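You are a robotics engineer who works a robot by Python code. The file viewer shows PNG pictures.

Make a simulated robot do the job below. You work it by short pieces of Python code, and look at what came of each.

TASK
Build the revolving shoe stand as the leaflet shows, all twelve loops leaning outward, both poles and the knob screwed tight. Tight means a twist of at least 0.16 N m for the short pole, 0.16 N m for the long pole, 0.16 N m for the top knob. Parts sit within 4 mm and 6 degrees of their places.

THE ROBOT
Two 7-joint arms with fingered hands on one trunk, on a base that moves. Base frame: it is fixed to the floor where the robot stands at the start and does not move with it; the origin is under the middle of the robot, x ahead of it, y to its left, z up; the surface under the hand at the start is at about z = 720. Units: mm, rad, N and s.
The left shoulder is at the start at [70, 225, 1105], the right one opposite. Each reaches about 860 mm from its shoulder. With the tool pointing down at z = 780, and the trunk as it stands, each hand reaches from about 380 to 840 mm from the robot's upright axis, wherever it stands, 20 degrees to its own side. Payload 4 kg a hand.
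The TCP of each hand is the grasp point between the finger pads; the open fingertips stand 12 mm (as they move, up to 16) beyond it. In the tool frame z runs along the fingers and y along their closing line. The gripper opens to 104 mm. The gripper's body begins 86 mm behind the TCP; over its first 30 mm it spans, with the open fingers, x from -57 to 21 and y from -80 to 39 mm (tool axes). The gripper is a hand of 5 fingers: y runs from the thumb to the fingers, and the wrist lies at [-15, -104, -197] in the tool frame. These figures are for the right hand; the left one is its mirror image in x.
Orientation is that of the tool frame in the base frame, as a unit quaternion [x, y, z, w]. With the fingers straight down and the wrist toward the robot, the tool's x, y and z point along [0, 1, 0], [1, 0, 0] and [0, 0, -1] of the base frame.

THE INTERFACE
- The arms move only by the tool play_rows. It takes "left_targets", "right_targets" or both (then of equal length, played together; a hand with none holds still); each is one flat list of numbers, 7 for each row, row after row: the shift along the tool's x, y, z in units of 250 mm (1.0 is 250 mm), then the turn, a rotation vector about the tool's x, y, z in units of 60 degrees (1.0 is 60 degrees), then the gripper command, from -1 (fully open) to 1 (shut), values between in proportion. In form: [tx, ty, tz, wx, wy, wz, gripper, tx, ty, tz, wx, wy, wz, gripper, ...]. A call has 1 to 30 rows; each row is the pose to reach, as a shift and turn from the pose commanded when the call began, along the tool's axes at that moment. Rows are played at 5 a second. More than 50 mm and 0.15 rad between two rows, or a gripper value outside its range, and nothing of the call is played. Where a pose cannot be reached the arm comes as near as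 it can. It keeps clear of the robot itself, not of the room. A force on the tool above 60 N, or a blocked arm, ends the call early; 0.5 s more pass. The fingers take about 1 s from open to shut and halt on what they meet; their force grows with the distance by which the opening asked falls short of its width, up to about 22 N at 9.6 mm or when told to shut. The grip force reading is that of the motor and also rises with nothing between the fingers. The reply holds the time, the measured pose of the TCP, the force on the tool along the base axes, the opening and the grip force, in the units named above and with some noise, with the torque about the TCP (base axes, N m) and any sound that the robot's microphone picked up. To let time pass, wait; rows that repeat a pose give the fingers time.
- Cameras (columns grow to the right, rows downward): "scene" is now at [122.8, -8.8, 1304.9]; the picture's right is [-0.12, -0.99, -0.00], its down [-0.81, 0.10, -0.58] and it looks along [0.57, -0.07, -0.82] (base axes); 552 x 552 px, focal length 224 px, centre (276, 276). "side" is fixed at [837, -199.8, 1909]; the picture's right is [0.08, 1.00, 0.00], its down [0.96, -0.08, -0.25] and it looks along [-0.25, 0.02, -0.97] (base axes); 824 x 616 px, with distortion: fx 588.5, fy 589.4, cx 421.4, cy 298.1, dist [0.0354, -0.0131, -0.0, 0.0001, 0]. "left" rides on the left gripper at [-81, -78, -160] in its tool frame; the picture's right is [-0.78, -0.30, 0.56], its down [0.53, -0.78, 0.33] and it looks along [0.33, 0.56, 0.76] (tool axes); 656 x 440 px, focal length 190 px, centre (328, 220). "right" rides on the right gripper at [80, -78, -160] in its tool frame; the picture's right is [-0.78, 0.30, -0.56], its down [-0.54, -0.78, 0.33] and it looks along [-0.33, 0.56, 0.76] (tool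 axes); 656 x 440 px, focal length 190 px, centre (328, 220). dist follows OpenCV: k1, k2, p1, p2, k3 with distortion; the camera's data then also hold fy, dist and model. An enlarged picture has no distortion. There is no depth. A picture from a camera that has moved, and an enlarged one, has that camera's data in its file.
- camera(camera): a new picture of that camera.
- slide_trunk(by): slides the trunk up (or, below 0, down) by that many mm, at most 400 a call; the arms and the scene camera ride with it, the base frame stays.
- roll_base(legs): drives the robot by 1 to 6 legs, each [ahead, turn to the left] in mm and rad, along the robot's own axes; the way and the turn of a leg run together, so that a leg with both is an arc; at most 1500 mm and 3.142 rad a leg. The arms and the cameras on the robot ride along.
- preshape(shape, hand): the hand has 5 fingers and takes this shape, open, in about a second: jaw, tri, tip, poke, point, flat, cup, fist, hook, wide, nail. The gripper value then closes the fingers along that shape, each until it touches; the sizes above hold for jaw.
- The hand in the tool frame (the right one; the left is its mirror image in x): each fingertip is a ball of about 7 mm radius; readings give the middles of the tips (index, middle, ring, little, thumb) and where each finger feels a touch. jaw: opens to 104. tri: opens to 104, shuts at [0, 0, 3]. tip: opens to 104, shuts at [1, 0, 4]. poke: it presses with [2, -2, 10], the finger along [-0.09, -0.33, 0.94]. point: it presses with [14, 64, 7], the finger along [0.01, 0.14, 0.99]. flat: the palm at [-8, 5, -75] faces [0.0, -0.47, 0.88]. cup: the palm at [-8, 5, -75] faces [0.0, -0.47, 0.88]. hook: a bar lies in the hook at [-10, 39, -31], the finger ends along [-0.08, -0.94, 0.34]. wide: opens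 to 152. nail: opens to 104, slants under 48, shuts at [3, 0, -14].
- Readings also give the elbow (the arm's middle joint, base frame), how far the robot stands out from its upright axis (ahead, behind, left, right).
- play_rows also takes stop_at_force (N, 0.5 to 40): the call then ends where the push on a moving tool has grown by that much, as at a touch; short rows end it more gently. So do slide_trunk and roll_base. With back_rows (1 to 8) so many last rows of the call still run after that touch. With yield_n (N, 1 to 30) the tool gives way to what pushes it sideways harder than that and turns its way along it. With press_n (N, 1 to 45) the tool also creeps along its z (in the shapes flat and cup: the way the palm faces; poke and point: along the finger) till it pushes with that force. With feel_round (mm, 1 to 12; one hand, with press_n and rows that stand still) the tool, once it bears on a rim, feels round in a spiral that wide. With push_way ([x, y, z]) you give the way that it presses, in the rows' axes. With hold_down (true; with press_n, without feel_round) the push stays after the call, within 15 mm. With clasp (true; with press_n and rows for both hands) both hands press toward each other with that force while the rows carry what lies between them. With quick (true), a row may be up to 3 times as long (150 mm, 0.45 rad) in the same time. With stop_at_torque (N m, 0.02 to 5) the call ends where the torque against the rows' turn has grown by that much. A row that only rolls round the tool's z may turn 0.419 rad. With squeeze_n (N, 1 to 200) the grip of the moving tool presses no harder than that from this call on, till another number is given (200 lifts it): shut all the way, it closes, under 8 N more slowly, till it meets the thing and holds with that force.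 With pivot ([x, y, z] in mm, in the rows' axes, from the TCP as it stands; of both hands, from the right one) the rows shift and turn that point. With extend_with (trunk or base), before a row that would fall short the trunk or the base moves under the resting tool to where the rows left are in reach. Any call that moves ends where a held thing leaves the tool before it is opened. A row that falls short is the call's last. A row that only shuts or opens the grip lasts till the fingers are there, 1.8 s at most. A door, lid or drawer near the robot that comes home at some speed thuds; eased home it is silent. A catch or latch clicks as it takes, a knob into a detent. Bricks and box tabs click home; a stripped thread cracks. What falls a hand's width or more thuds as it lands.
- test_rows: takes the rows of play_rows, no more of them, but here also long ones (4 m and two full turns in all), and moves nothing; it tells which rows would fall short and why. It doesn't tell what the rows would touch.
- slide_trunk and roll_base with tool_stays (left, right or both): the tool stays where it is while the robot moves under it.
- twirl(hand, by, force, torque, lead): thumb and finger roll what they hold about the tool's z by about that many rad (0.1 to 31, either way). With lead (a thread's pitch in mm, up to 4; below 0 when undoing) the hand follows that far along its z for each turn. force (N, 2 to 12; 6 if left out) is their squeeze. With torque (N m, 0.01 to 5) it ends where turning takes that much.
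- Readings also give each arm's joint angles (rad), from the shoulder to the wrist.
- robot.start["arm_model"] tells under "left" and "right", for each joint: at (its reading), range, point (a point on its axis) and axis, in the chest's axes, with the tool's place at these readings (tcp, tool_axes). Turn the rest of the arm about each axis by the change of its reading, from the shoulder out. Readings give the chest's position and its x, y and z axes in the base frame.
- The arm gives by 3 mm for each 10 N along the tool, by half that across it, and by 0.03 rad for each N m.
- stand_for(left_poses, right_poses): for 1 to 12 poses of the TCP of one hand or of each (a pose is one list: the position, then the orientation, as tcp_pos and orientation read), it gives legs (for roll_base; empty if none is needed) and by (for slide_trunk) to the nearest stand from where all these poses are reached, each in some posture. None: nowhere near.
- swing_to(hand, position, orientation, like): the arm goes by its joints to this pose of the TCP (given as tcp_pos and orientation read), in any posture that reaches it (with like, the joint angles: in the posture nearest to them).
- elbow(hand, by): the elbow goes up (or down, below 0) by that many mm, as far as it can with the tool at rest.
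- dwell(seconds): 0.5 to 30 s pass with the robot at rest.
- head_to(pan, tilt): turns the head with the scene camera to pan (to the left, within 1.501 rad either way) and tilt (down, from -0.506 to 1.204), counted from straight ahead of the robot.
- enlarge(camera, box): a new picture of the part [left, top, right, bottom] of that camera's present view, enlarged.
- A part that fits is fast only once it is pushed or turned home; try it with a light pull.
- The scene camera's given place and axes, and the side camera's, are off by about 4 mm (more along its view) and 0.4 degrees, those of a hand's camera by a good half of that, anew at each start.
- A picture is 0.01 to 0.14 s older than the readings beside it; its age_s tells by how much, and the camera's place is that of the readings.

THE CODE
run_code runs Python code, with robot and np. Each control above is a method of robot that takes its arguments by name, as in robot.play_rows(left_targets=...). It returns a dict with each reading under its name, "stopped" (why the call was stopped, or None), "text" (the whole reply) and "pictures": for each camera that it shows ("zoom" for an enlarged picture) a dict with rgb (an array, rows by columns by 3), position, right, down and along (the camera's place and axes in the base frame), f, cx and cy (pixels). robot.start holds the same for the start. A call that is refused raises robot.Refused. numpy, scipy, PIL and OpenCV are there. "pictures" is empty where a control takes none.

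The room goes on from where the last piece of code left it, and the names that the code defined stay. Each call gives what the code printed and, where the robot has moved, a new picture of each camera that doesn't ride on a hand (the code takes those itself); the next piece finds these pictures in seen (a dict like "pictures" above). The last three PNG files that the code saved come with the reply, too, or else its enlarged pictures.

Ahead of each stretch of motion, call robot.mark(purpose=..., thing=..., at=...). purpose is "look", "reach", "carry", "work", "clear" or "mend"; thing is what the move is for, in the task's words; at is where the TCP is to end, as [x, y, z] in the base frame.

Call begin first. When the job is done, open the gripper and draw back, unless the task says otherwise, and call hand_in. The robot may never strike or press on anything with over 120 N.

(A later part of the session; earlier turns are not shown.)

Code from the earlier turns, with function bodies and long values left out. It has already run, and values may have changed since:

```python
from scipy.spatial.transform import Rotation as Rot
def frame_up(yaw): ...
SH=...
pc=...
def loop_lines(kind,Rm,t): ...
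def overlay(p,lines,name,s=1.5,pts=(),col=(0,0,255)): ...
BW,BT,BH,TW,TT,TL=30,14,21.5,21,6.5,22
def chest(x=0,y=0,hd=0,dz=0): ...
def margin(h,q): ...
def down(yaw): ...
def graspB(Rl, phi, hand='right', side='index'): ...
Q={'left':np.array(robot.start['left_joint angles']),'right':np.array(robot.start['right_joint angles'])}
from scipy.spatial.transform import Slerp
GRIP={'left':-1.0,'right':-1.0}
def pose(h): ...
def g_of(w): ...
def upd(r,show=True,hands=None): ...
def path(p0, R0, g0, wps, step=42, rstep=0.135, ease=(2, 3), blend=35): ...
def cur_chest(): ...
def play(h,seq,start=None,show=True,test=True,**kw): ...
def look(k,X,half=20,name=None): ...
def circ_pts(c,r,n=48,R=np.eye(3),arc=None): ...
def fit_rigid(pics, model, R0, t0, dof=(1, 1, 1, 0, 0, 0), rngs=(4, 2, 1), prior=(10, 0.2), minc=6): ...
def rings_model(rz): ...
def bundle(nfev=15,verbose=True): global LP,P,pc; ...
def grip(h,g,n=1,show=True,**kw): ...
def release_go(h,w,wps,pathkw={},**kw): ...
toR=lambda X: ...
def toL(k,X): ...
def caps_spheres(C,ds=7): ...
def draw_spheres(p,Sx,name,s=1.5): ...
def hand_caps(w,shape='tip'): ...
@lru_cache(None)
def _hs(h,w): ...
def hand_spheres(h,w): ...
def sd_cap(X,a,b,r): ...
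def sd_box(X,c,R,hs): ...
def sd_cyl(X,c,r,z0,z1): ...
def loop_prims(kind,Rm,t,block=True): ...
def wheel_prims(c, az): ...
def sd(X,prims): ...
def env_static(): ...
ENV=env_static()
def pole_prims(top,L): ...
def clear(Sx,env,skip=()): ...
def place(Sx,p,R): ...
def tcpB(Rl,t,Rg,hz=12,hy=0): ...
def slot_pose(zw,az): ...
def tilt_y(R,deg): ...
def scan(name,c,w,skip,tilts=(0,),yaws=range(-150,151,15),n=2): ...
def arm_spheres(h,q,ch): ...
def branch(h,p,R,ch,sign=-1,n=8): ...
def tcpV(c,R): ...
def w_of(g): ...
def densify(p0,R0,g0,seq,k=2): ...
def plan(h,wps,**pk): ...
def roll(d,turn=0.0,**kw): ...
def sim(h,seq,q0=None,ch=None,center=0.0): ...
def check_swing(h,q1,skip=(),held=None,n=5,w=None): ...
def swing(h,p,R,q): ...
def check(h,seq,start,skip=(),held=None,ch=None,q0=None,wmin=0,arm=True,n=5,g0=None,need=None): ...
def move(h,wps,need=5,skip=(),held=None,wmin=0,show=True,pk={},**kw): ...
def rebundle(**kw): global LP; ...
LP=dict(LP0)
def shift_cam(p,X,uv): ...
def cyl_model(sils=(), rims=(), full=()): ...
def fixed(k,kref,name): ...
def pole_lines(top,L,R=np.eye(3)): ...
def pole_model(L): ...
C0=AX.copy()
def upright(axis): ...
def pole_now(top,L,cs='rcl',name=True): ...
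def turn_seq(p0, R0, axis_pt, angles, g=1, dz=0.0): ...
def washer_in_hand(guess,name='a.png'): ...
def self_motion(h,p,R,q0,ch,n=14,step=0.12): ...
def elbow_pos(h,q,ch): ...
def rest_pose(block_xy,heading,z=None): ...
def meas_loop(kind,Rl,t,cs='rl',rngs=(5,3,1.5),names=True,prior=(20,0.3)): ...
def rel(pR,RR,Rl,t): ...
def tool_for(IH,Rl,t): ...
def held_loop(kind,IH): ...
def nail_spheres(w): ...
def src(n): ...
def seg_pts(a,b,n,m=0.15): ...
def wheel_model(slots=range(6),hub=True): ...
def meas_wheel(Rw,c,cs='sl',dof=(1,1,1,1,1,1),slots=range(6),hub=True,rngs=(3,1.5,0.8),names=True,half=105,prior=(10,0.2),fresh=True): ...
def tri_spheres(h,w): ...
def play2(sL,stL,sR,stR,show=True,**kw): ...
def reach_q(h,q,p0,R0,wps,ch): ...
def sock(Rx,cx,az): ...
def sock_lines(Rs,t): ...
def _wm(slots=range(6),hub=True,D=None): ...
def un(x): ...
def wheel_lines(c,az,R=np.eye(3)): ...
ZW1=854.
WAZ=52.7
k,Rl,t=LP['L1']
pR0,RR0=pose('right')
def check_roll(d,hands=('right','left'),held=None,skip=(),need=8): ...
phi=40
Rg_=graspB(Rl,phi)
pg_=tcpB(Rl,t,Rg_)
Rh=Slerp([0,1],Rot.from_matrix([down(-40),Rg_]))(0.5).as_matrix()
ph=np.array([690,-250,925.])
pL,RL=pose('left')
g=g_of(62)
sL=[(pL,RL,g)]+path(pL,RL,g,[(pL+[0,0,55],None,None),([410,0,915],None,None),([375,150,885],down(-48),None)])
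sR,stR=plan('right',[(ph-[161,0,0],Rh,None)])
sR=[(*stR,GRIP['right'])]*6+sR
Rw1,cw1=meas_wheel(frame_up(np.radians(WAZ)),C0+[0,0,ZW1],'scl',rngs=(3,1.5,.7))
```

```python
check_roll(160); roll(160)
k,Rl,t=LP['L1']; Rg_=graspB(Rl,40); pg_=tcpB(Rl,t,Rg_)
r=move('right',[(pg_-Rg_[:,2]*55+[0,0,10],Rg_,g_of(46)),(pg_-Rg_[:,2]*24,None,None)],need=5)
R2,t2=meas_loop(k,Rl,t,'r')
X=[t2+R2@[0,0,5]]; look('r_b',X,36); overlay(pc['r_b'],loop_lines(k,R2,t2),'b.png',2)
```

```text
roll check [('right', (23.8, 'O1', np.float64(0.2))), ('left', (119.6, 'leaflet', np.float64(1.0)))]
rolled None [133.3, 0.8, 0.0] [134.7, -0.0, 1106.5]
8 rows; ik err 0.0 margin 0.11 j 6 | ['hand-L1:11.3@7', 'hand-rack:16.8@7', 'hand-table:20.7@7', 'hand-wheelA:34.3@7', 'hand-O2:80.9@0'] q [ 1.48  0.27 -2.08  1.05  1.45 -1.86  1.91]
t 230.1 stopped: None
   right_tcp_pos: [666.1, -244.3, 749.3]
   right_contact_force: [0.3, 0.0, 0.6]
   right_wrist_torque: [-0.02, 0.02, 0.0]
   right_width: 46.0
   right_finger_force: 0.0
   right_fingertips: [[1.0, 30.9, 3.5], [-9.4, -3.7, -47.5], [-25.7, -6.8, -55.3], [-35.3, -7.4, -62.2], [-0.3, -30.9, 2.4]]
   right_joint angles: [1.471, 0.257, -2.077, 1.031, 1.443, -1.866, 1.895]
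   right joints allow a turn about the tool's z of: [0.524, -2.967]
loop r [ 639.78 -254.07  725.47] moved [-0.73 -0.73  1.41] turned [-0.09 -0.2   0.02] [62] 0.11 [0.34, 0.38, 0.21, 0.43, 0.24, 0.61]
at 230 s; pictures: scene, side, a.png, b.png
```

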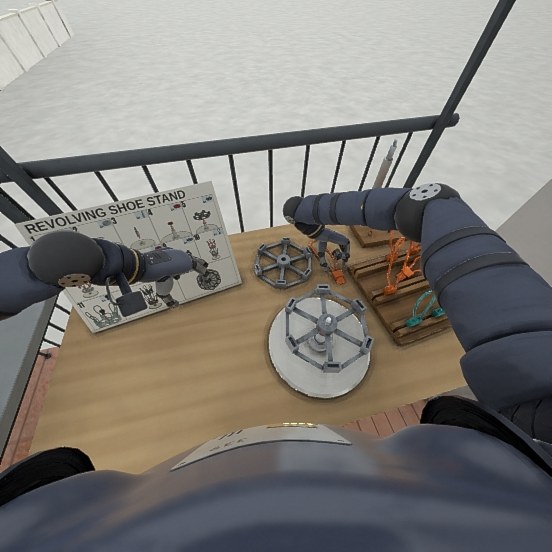

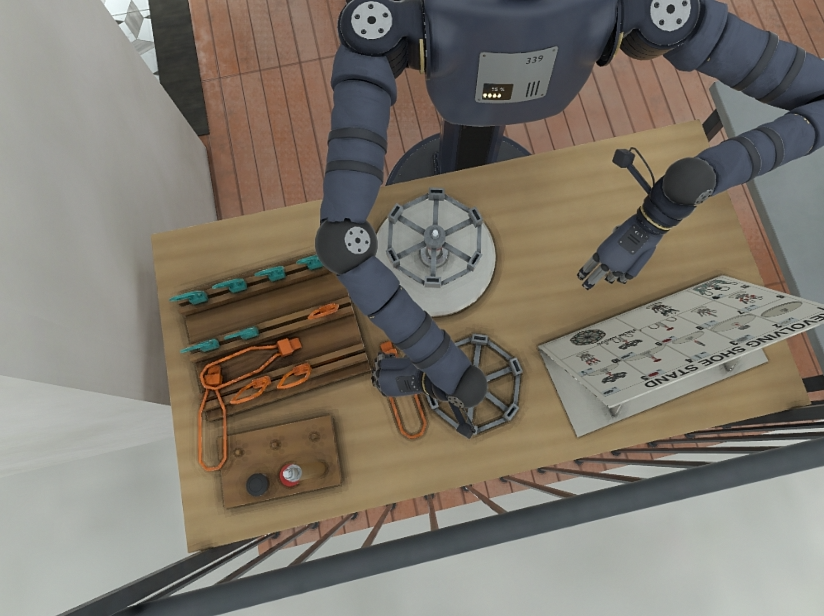

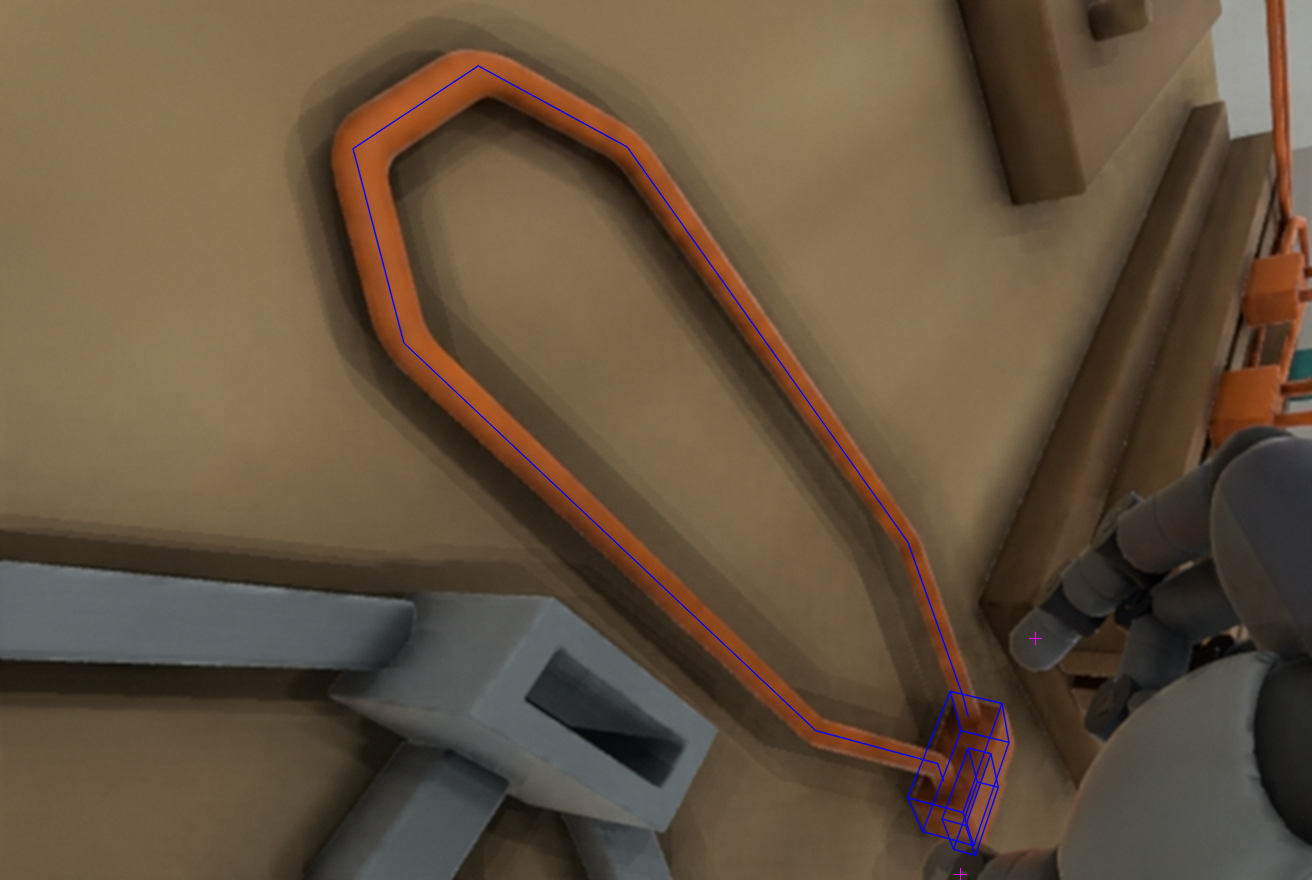

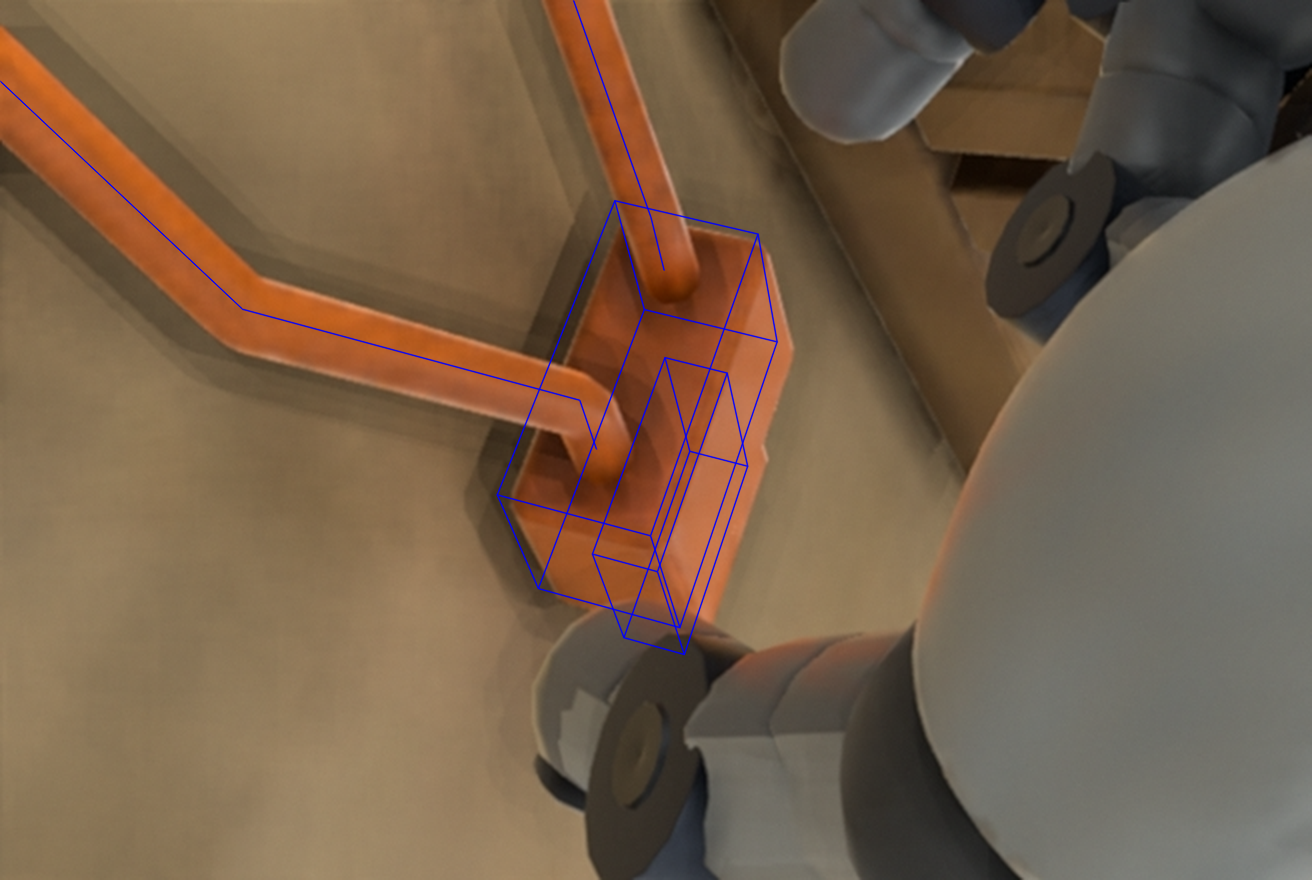

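```python
Rg_=graspB(R2,40); pg_=tcpB(R2,t2,Rg_,hz=11,hy=-0.7); p0,R0=pose('right')
seq=[(p0+(pg_-p0)*f,Rg_,g_of(44)) for f in(0.25,0.55,0.8,0.95,1)]
r=play('right',seq,(p0,R0),stop_at_force=3)
print(pose('right')[0]-pg_)
r=grip('right',1,squeeze_n=14)
R2,t2=meas_loop(k,R2,t2,'r'); pR,RR=pose('right'); IH=rel(pR,RR,R2,t2); print(IH)
```

```text
t 231.6 stopped: None
   right_tcp_pos: [651.7, -250.1, 734.6]
   right_contact_force: [0.5, 0.0, -0.5]
   right_wrist_torque: [-0.01, -0.04, -0.02]
   right_width: 44.5
   right_finger_force: 0.0
   right_fingertips: [[0.0, 28.2, 3.4], [-9.4, -3.7, -47.5], [-25.7, -6.8, -55.3], [-35.4, -8.4, -61.6], [-0.2, -29.8, 3.3]]
   right_joint angles: [1.454, 0.295, -2.075, 1.11, 1.429, -1.845, 1.955]
   right joints allow a turn about the tool's z of: [0.524, -3.142]
[-1.06  0.81 -0.1 ]
t 232.9 stopped: None
   right_tcp_pos: [651.8, -250.4, 734.4]
   right_contact_force: [0.1, -0.4, -0.4]
   right_mean force: [-0.07, -0.01, -0.04]
   right_wrist_torque: [0.03, 0.0, -0.02]
   right_width: 27.6
   right_finger_force: 14.4
   right_fingertips: [[0.2, 19.4, 3.8], [-9.2, -3.9, -49.8], [-25.2, -7.0, -56.3], [-36.0, -8.8, -64.3], [0.0, -20.8, 3.3]]
   right_touch: [[-0.5, 15.4, 4.2], -, -, -, [-0.6, -16.3, 3.0]]
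   right_joint angles: [1.454, 0.295, -2.075, 1.11, 1.429, -1.845, 1.953]
   right joints allow a turn about the tool's z of: [0.524, -3.142]
loop r [ 639.39 -252.81  724.77] moved [-0.39  1.26 -0.7 ] turned [-0.17  0.08  0.02] [61] 0.11 [0.46, 0.42, 0.25, 0.44, 0.3, 0.56]
(array([[-0.  ,  0.76,  0.65],
       [ 1.  ,  0.  , -0.  ],
       [-0.  ,  0.65, -0.76]]), array([-5.2 , -0.51, 12.26]))
at 233 s; pictures: scene, side, a.png
```

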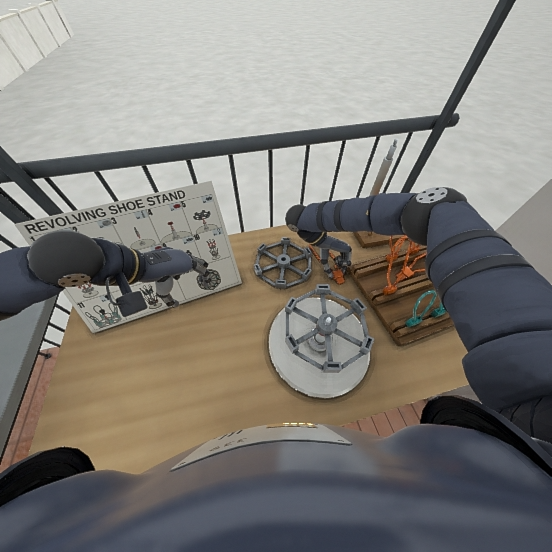

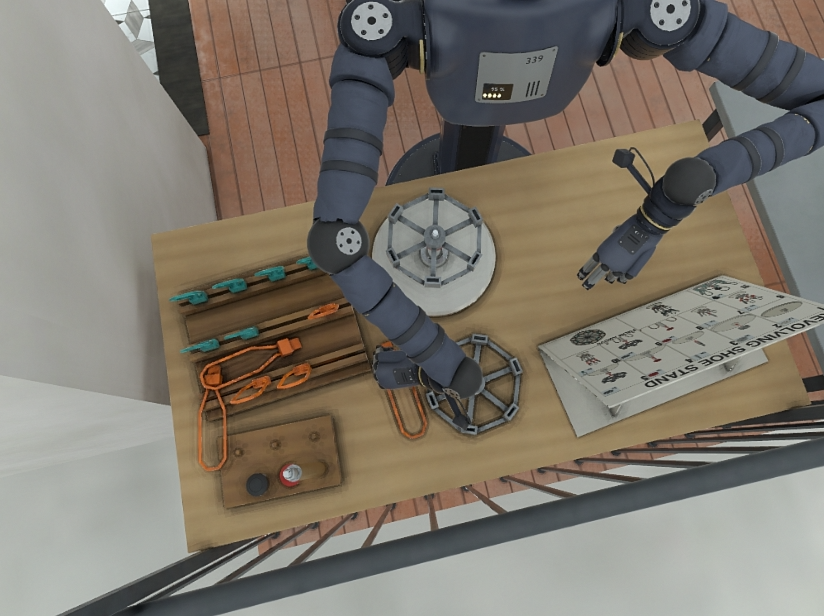

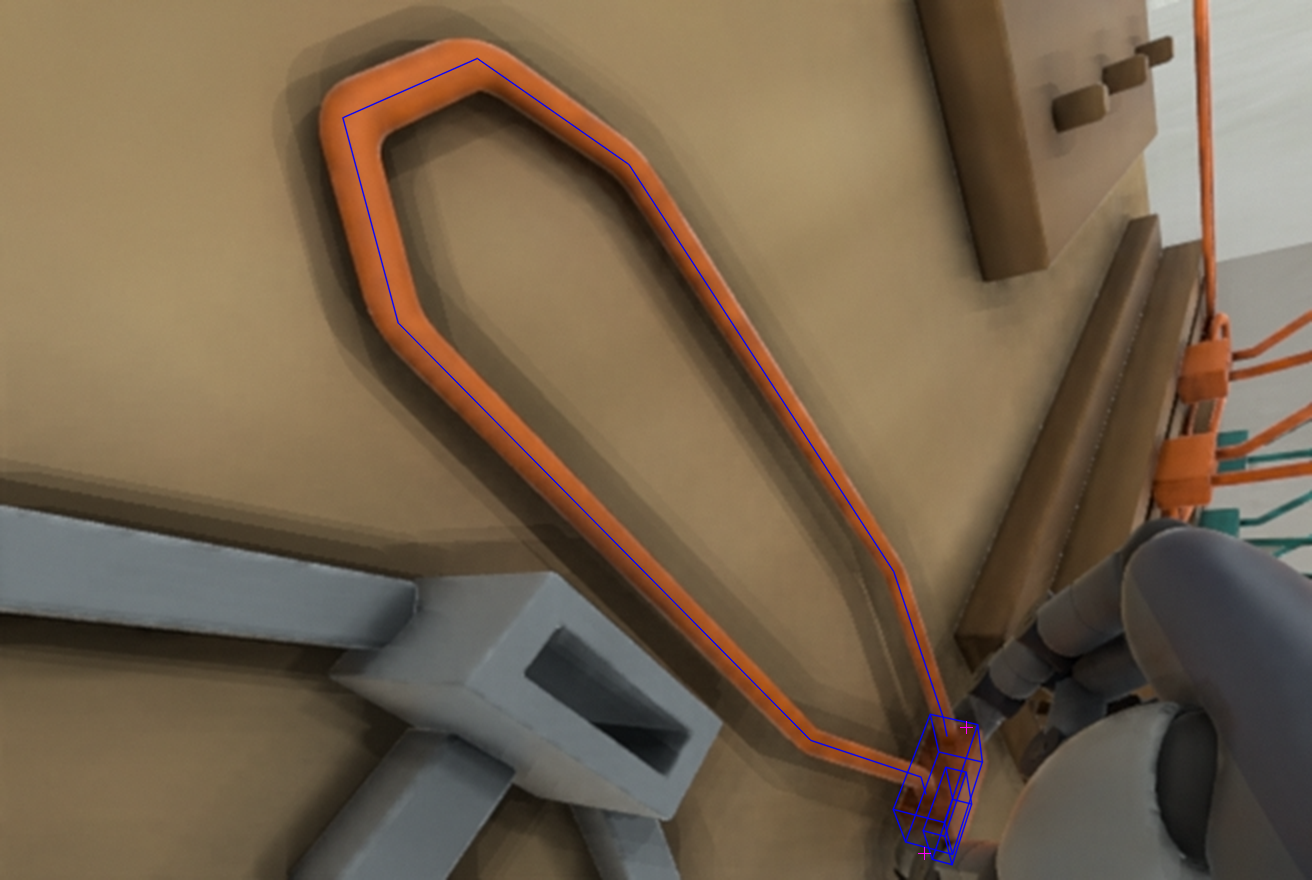

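```python
ENV.pop('L1',None); HL=held_loop('o',IH)
Rs,ts=sock(Rw1,cw1,53)
p1,R1=tool_for(IH,Rs,ts+[160,0,22+30]); p0,R0=pose('right')
robot.mark(purpose='carry',thing='orange loop',at=tool_for(IH,Rs,ts)[0].tolist())
Rm_=Slerp([0,1],Rot.from_matrix([R0,R1]))(0.12).as_matrix()
wps=[(p0+[3,6,50],Rm_,None),(p1+[0,-25,0],Slerp([0,1],Rot.from_matrix([R0,R1]))(0.85).as_matrix(),None),(p1,R1,None)]
seq,s0=plan('right',wps); check('right',seq,s0,held=HL,wmin=30,skip=('table',),n=6)
r=play('right',seq,s0)
check_roll(-160,held=HL); roll(-160)
pR,RR=pose('right'); R2,t2=meas_loop('o',RR@IH[0],pR+RR@IH[1],'rlc',rngs=(12,6,3,1.5))
```

```text
14 rows; ik err 0.0 margin 0.17 j 6 | ['hand-rack:11.1@0', 'held-wheelA:15.2@0', 'held-rack:33.9@0', 'hand-wheelA:38.9@0', 'held-base:74.1@0', 'arm-O1:74.3@0'] q [ 1.7   0.71 -1.89  2.28  0.55 -1.37  2.68]
t 236.2 stopped: None
   right_tcp_pos: [655.5, -74.8, 921.1]
   right_contact_force: [0.4, -0.2, -0.6]
   right_wrist_torque: [-0.03, 0.02, -0.01]
   right_width: 25.6
   right_finger_force: 14.0
   right_fingertips: [[0.2, 19.4, 3.8], [-8.8, -2.7, -59.1], [-25.4, -5.0, -64.6], [-38.0, -4.5, -69.3], [0.0, -20.8, 3.3]]
   right_touch: [[0.8, 15.0, 4.0], -, -, -, [0.6, -15.5, 3.0]]
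   right_joint angles: [1.698, 0.703, -1.88, 2.276, 0.555, -1.381, 2.679]
   right joints allow a turn about the tool's z of: [1.047, -6.283]
roll check [('right', (31.7, 'wheel1', np.float64(0.9))), ('left', (121.0, 'leaflet', np.float64(0.0)))]
rolled None [-25.2, 0.8, 0.001] [-27.2, -0.2, 1107.3]
loop rlc [497.85 -72.94 907.51] moved [-1.63 -0.9  -0.57] turned [-3.67  0.22  1.62] [62, 55, 60] 0.31 [0.2, 0.11, 0.1, 0.06, 0.11, 0.11]
at 238 s; pictures: scene, side, a.png, b.png, c.png
```

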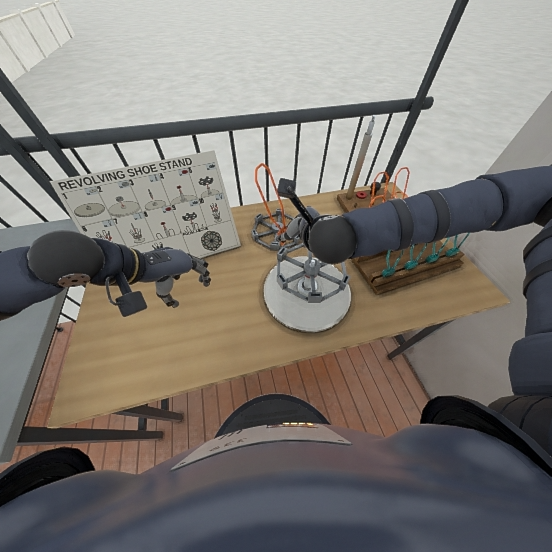

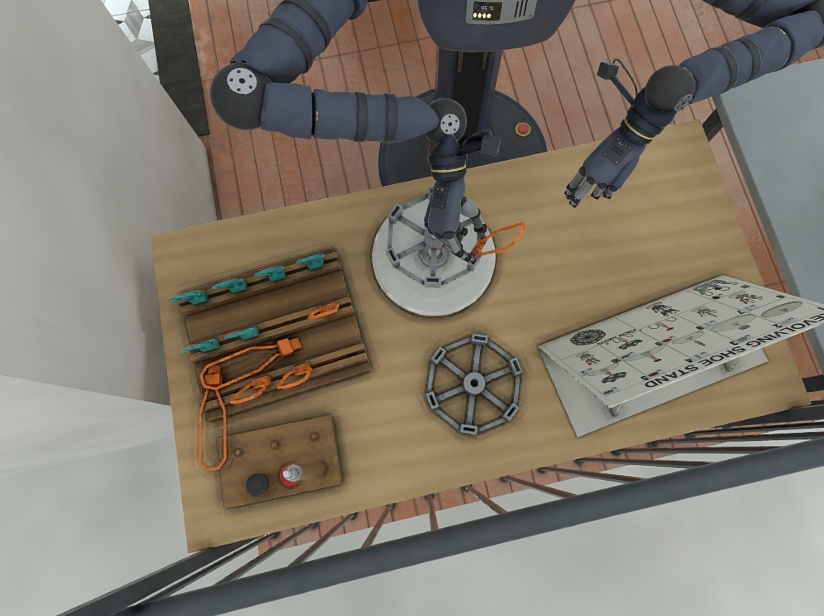

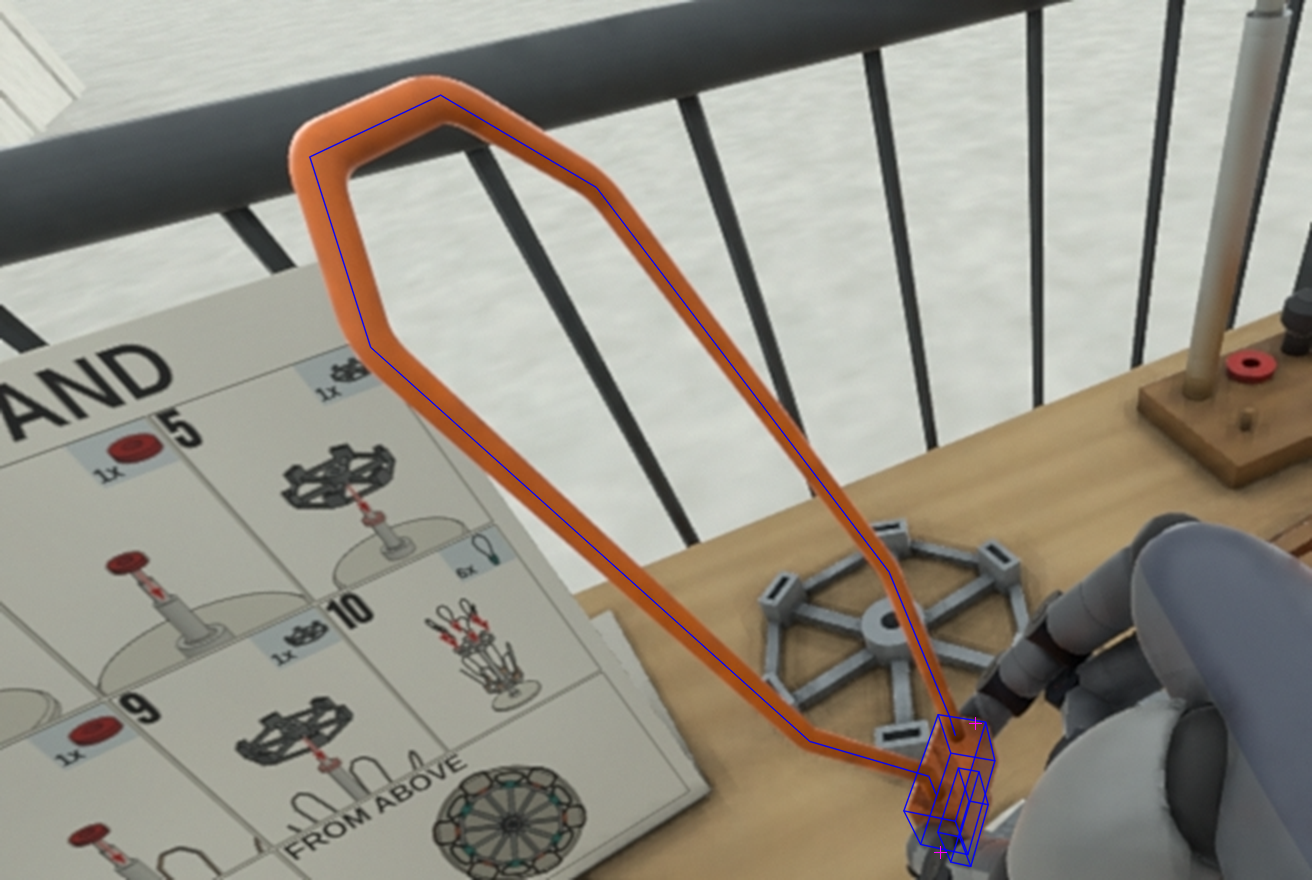

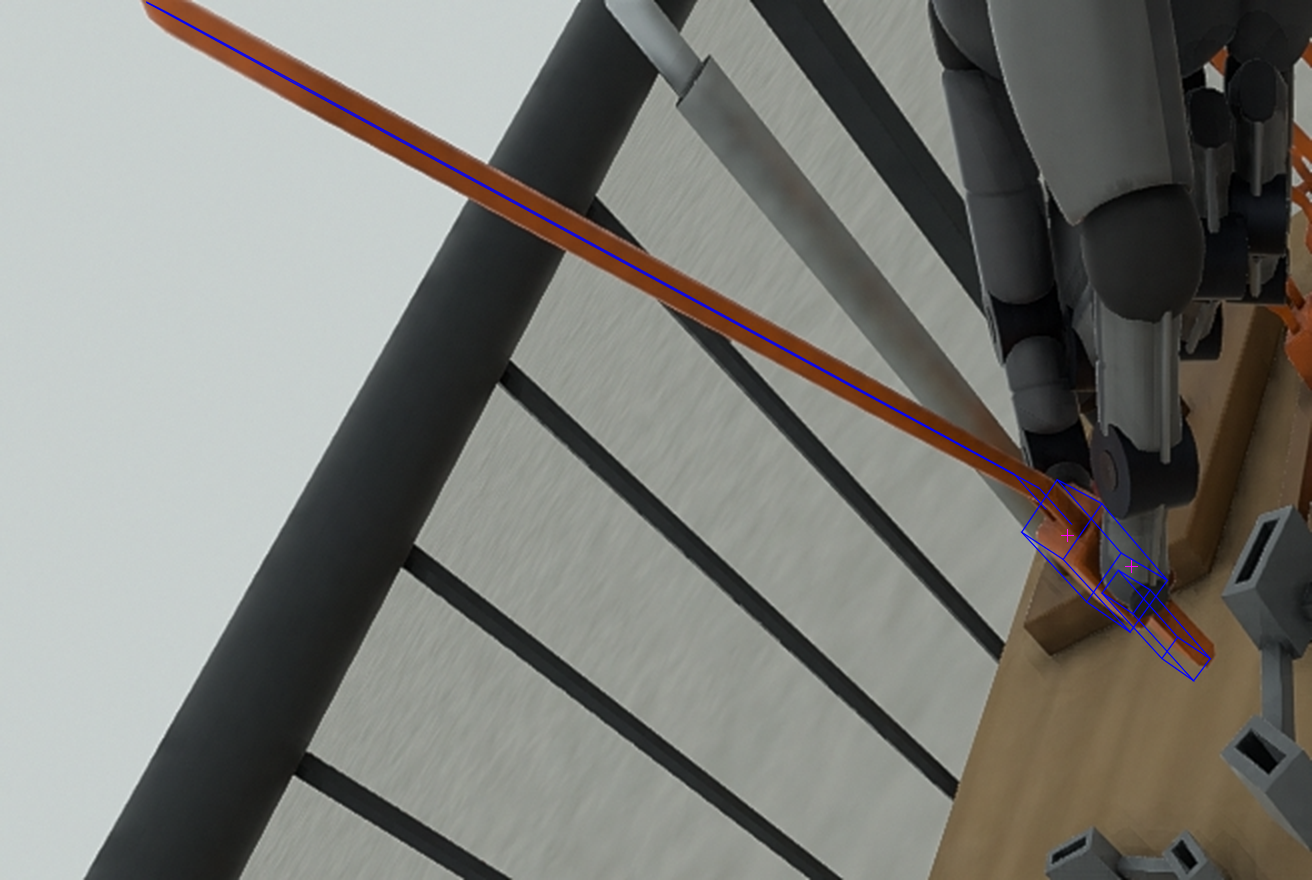

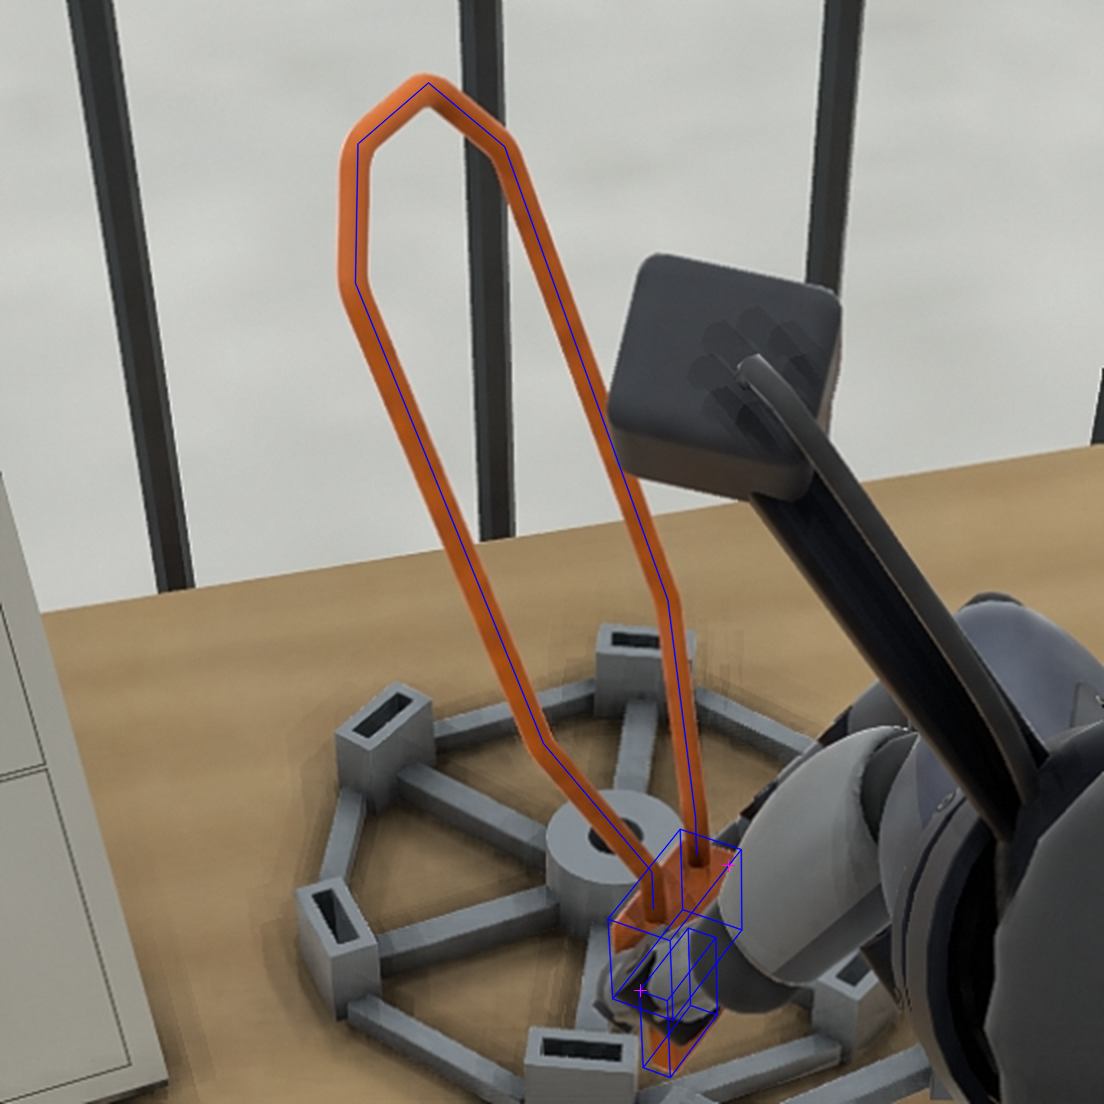

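```python
for c,nm,h_ in(('l','a.png',30),('r','b.png',30),('c','c.png',30)):
    look(c+'_b',[t2+R2@[0,0,-3]],h_); overlay(pc[c+'_b'],loop_lines('o',R2,t2)[9:],nm,2)
print(SH,BW,BT,BH,TW,TT,TL); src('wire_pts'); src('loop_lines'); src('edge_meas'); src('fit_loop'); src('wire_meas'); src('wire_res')
```

```text
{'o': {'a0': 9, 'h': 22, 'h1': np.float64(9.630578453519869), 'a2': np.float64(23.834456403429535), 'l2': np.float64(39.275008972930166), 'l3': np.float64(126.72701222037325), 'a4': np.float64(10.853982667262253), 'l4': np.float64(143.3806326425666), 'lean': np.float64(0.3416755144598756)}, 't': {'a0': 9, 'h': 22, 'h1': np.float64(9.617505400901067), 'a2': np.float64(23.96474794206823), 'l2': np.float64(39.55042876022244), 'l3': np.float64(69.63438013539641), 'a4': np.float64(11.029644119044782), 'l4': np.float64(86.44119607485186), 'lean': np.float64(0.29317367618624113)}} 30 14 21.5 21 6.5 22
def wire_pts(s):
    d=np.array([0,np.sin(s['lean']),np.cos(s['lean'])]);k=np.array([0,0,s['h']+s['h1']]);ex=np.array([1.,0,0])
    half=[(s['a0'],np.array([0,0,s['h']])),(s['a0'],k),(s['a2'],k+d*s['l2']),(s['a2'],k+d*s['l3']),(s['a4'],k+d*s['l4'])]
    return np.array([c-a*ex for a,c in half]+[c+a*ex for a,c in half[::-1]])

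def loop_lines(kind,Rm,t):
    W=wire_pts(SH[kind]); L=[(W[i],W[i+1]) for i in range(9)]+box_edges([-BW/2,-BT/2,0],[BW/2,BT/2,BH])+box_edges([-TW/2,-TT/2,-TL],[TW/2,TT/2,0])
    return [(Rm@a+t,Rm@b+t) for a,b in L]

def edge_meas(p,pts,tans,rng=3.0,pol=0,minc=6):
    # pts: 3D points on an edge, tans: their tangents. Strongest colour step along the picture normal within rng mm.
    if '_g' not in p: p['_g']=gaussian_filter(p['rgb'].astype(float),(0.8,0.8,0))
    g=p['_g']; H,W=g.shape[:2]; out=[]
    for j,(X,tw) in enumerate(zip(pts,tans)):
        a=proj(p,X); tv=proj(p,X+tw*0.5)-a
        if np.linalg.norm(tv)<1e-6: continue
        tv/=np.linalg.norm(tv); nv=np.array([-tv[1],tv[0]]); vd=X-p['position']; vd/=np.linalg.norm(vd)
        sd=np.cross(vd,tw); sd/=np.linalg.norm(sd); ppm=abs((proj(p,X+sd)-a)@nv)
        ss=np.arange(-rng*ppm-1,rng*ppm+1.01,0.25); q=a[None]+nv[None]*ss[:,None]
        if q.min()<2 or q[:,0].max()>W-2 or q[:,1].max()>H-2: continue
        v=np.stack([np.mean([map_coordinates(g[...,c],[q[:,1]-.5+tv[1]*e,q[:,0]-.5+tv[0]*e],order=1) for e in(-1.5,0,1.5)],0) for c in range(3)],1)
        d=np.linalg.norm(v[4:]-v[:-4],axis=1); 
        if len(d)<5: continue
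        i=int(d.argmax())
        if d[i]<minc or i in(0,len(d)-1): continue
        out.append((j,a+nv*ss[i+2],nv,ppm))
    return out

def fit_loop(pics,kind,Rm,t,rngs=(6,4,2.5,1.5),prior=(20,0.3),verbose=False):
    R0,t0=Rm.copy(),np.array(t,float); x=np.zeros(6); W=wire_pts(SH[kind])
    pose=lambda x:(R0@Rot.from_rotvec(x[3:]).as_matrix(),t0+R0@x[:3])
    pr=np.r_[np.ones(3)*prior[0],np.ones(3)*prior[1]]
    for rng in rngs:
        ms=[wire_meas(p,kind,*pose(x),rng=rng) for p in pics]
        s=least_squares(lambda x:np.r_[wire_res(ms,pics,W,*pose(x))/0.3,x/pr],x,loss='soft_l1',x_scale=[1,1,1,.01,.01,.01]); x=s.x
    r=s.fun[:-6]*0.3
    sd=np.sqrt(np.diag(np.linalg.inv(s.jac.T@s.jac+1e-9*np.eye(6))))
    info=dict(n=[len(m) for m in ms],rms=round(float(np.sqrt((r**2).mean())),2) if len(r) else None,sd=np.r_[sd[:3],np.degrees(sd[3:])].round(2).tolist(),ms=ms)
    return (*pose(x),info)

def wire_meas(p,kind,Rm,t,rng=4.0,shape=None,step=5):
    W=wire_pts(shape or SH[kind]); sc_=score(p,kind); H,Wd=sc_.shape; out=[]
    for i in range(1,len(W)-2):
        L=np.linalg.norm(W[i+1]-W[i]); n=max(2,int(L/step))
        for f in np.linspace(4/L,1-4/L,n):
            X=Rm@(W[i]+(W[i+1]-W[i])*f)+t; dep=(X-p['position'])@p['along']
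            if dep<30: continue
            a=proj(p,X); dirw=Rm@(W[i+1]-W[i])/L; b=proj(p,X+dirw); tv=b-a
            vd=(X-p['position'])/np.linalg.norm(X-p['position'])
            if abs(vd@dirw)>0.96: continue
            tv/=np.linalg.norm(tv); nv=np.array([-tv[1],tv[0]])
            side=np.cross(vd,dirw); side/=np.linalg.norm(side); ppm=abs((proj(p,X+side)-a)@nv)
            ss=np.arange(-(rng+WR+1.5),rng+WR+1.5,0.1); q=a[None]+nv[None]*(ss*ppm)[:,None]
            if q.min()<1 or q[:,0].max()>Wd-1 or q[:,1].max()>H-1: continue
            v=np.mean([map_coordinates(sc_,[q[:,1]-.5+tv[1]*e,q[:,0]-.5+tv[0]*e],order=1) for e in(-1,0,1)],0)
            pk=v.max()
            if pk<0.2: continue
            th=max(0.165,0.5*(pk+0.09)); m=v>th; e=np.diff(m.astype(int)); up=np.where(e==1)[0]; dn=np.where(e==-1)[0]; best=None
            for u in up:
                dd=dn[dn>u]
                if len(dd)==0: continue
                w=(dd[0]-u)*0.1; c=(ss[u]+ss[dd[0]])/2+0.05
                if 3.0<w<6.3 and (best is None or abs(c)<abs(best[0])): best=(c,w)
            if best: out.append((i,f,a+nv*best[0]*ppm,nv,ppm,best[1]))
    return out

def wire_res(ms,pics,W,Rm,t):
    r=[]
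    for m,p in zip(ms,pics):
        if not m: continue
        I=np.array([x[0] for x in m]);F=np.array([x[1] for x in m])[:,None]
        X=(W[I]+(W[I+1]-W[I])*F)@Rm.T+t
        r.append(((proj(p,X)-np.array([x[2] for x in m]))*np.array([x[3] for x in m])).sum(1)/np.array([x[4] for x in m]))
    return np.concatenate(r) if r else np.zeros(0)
at 238 s; pictures: a.png, b.png, c.png
```

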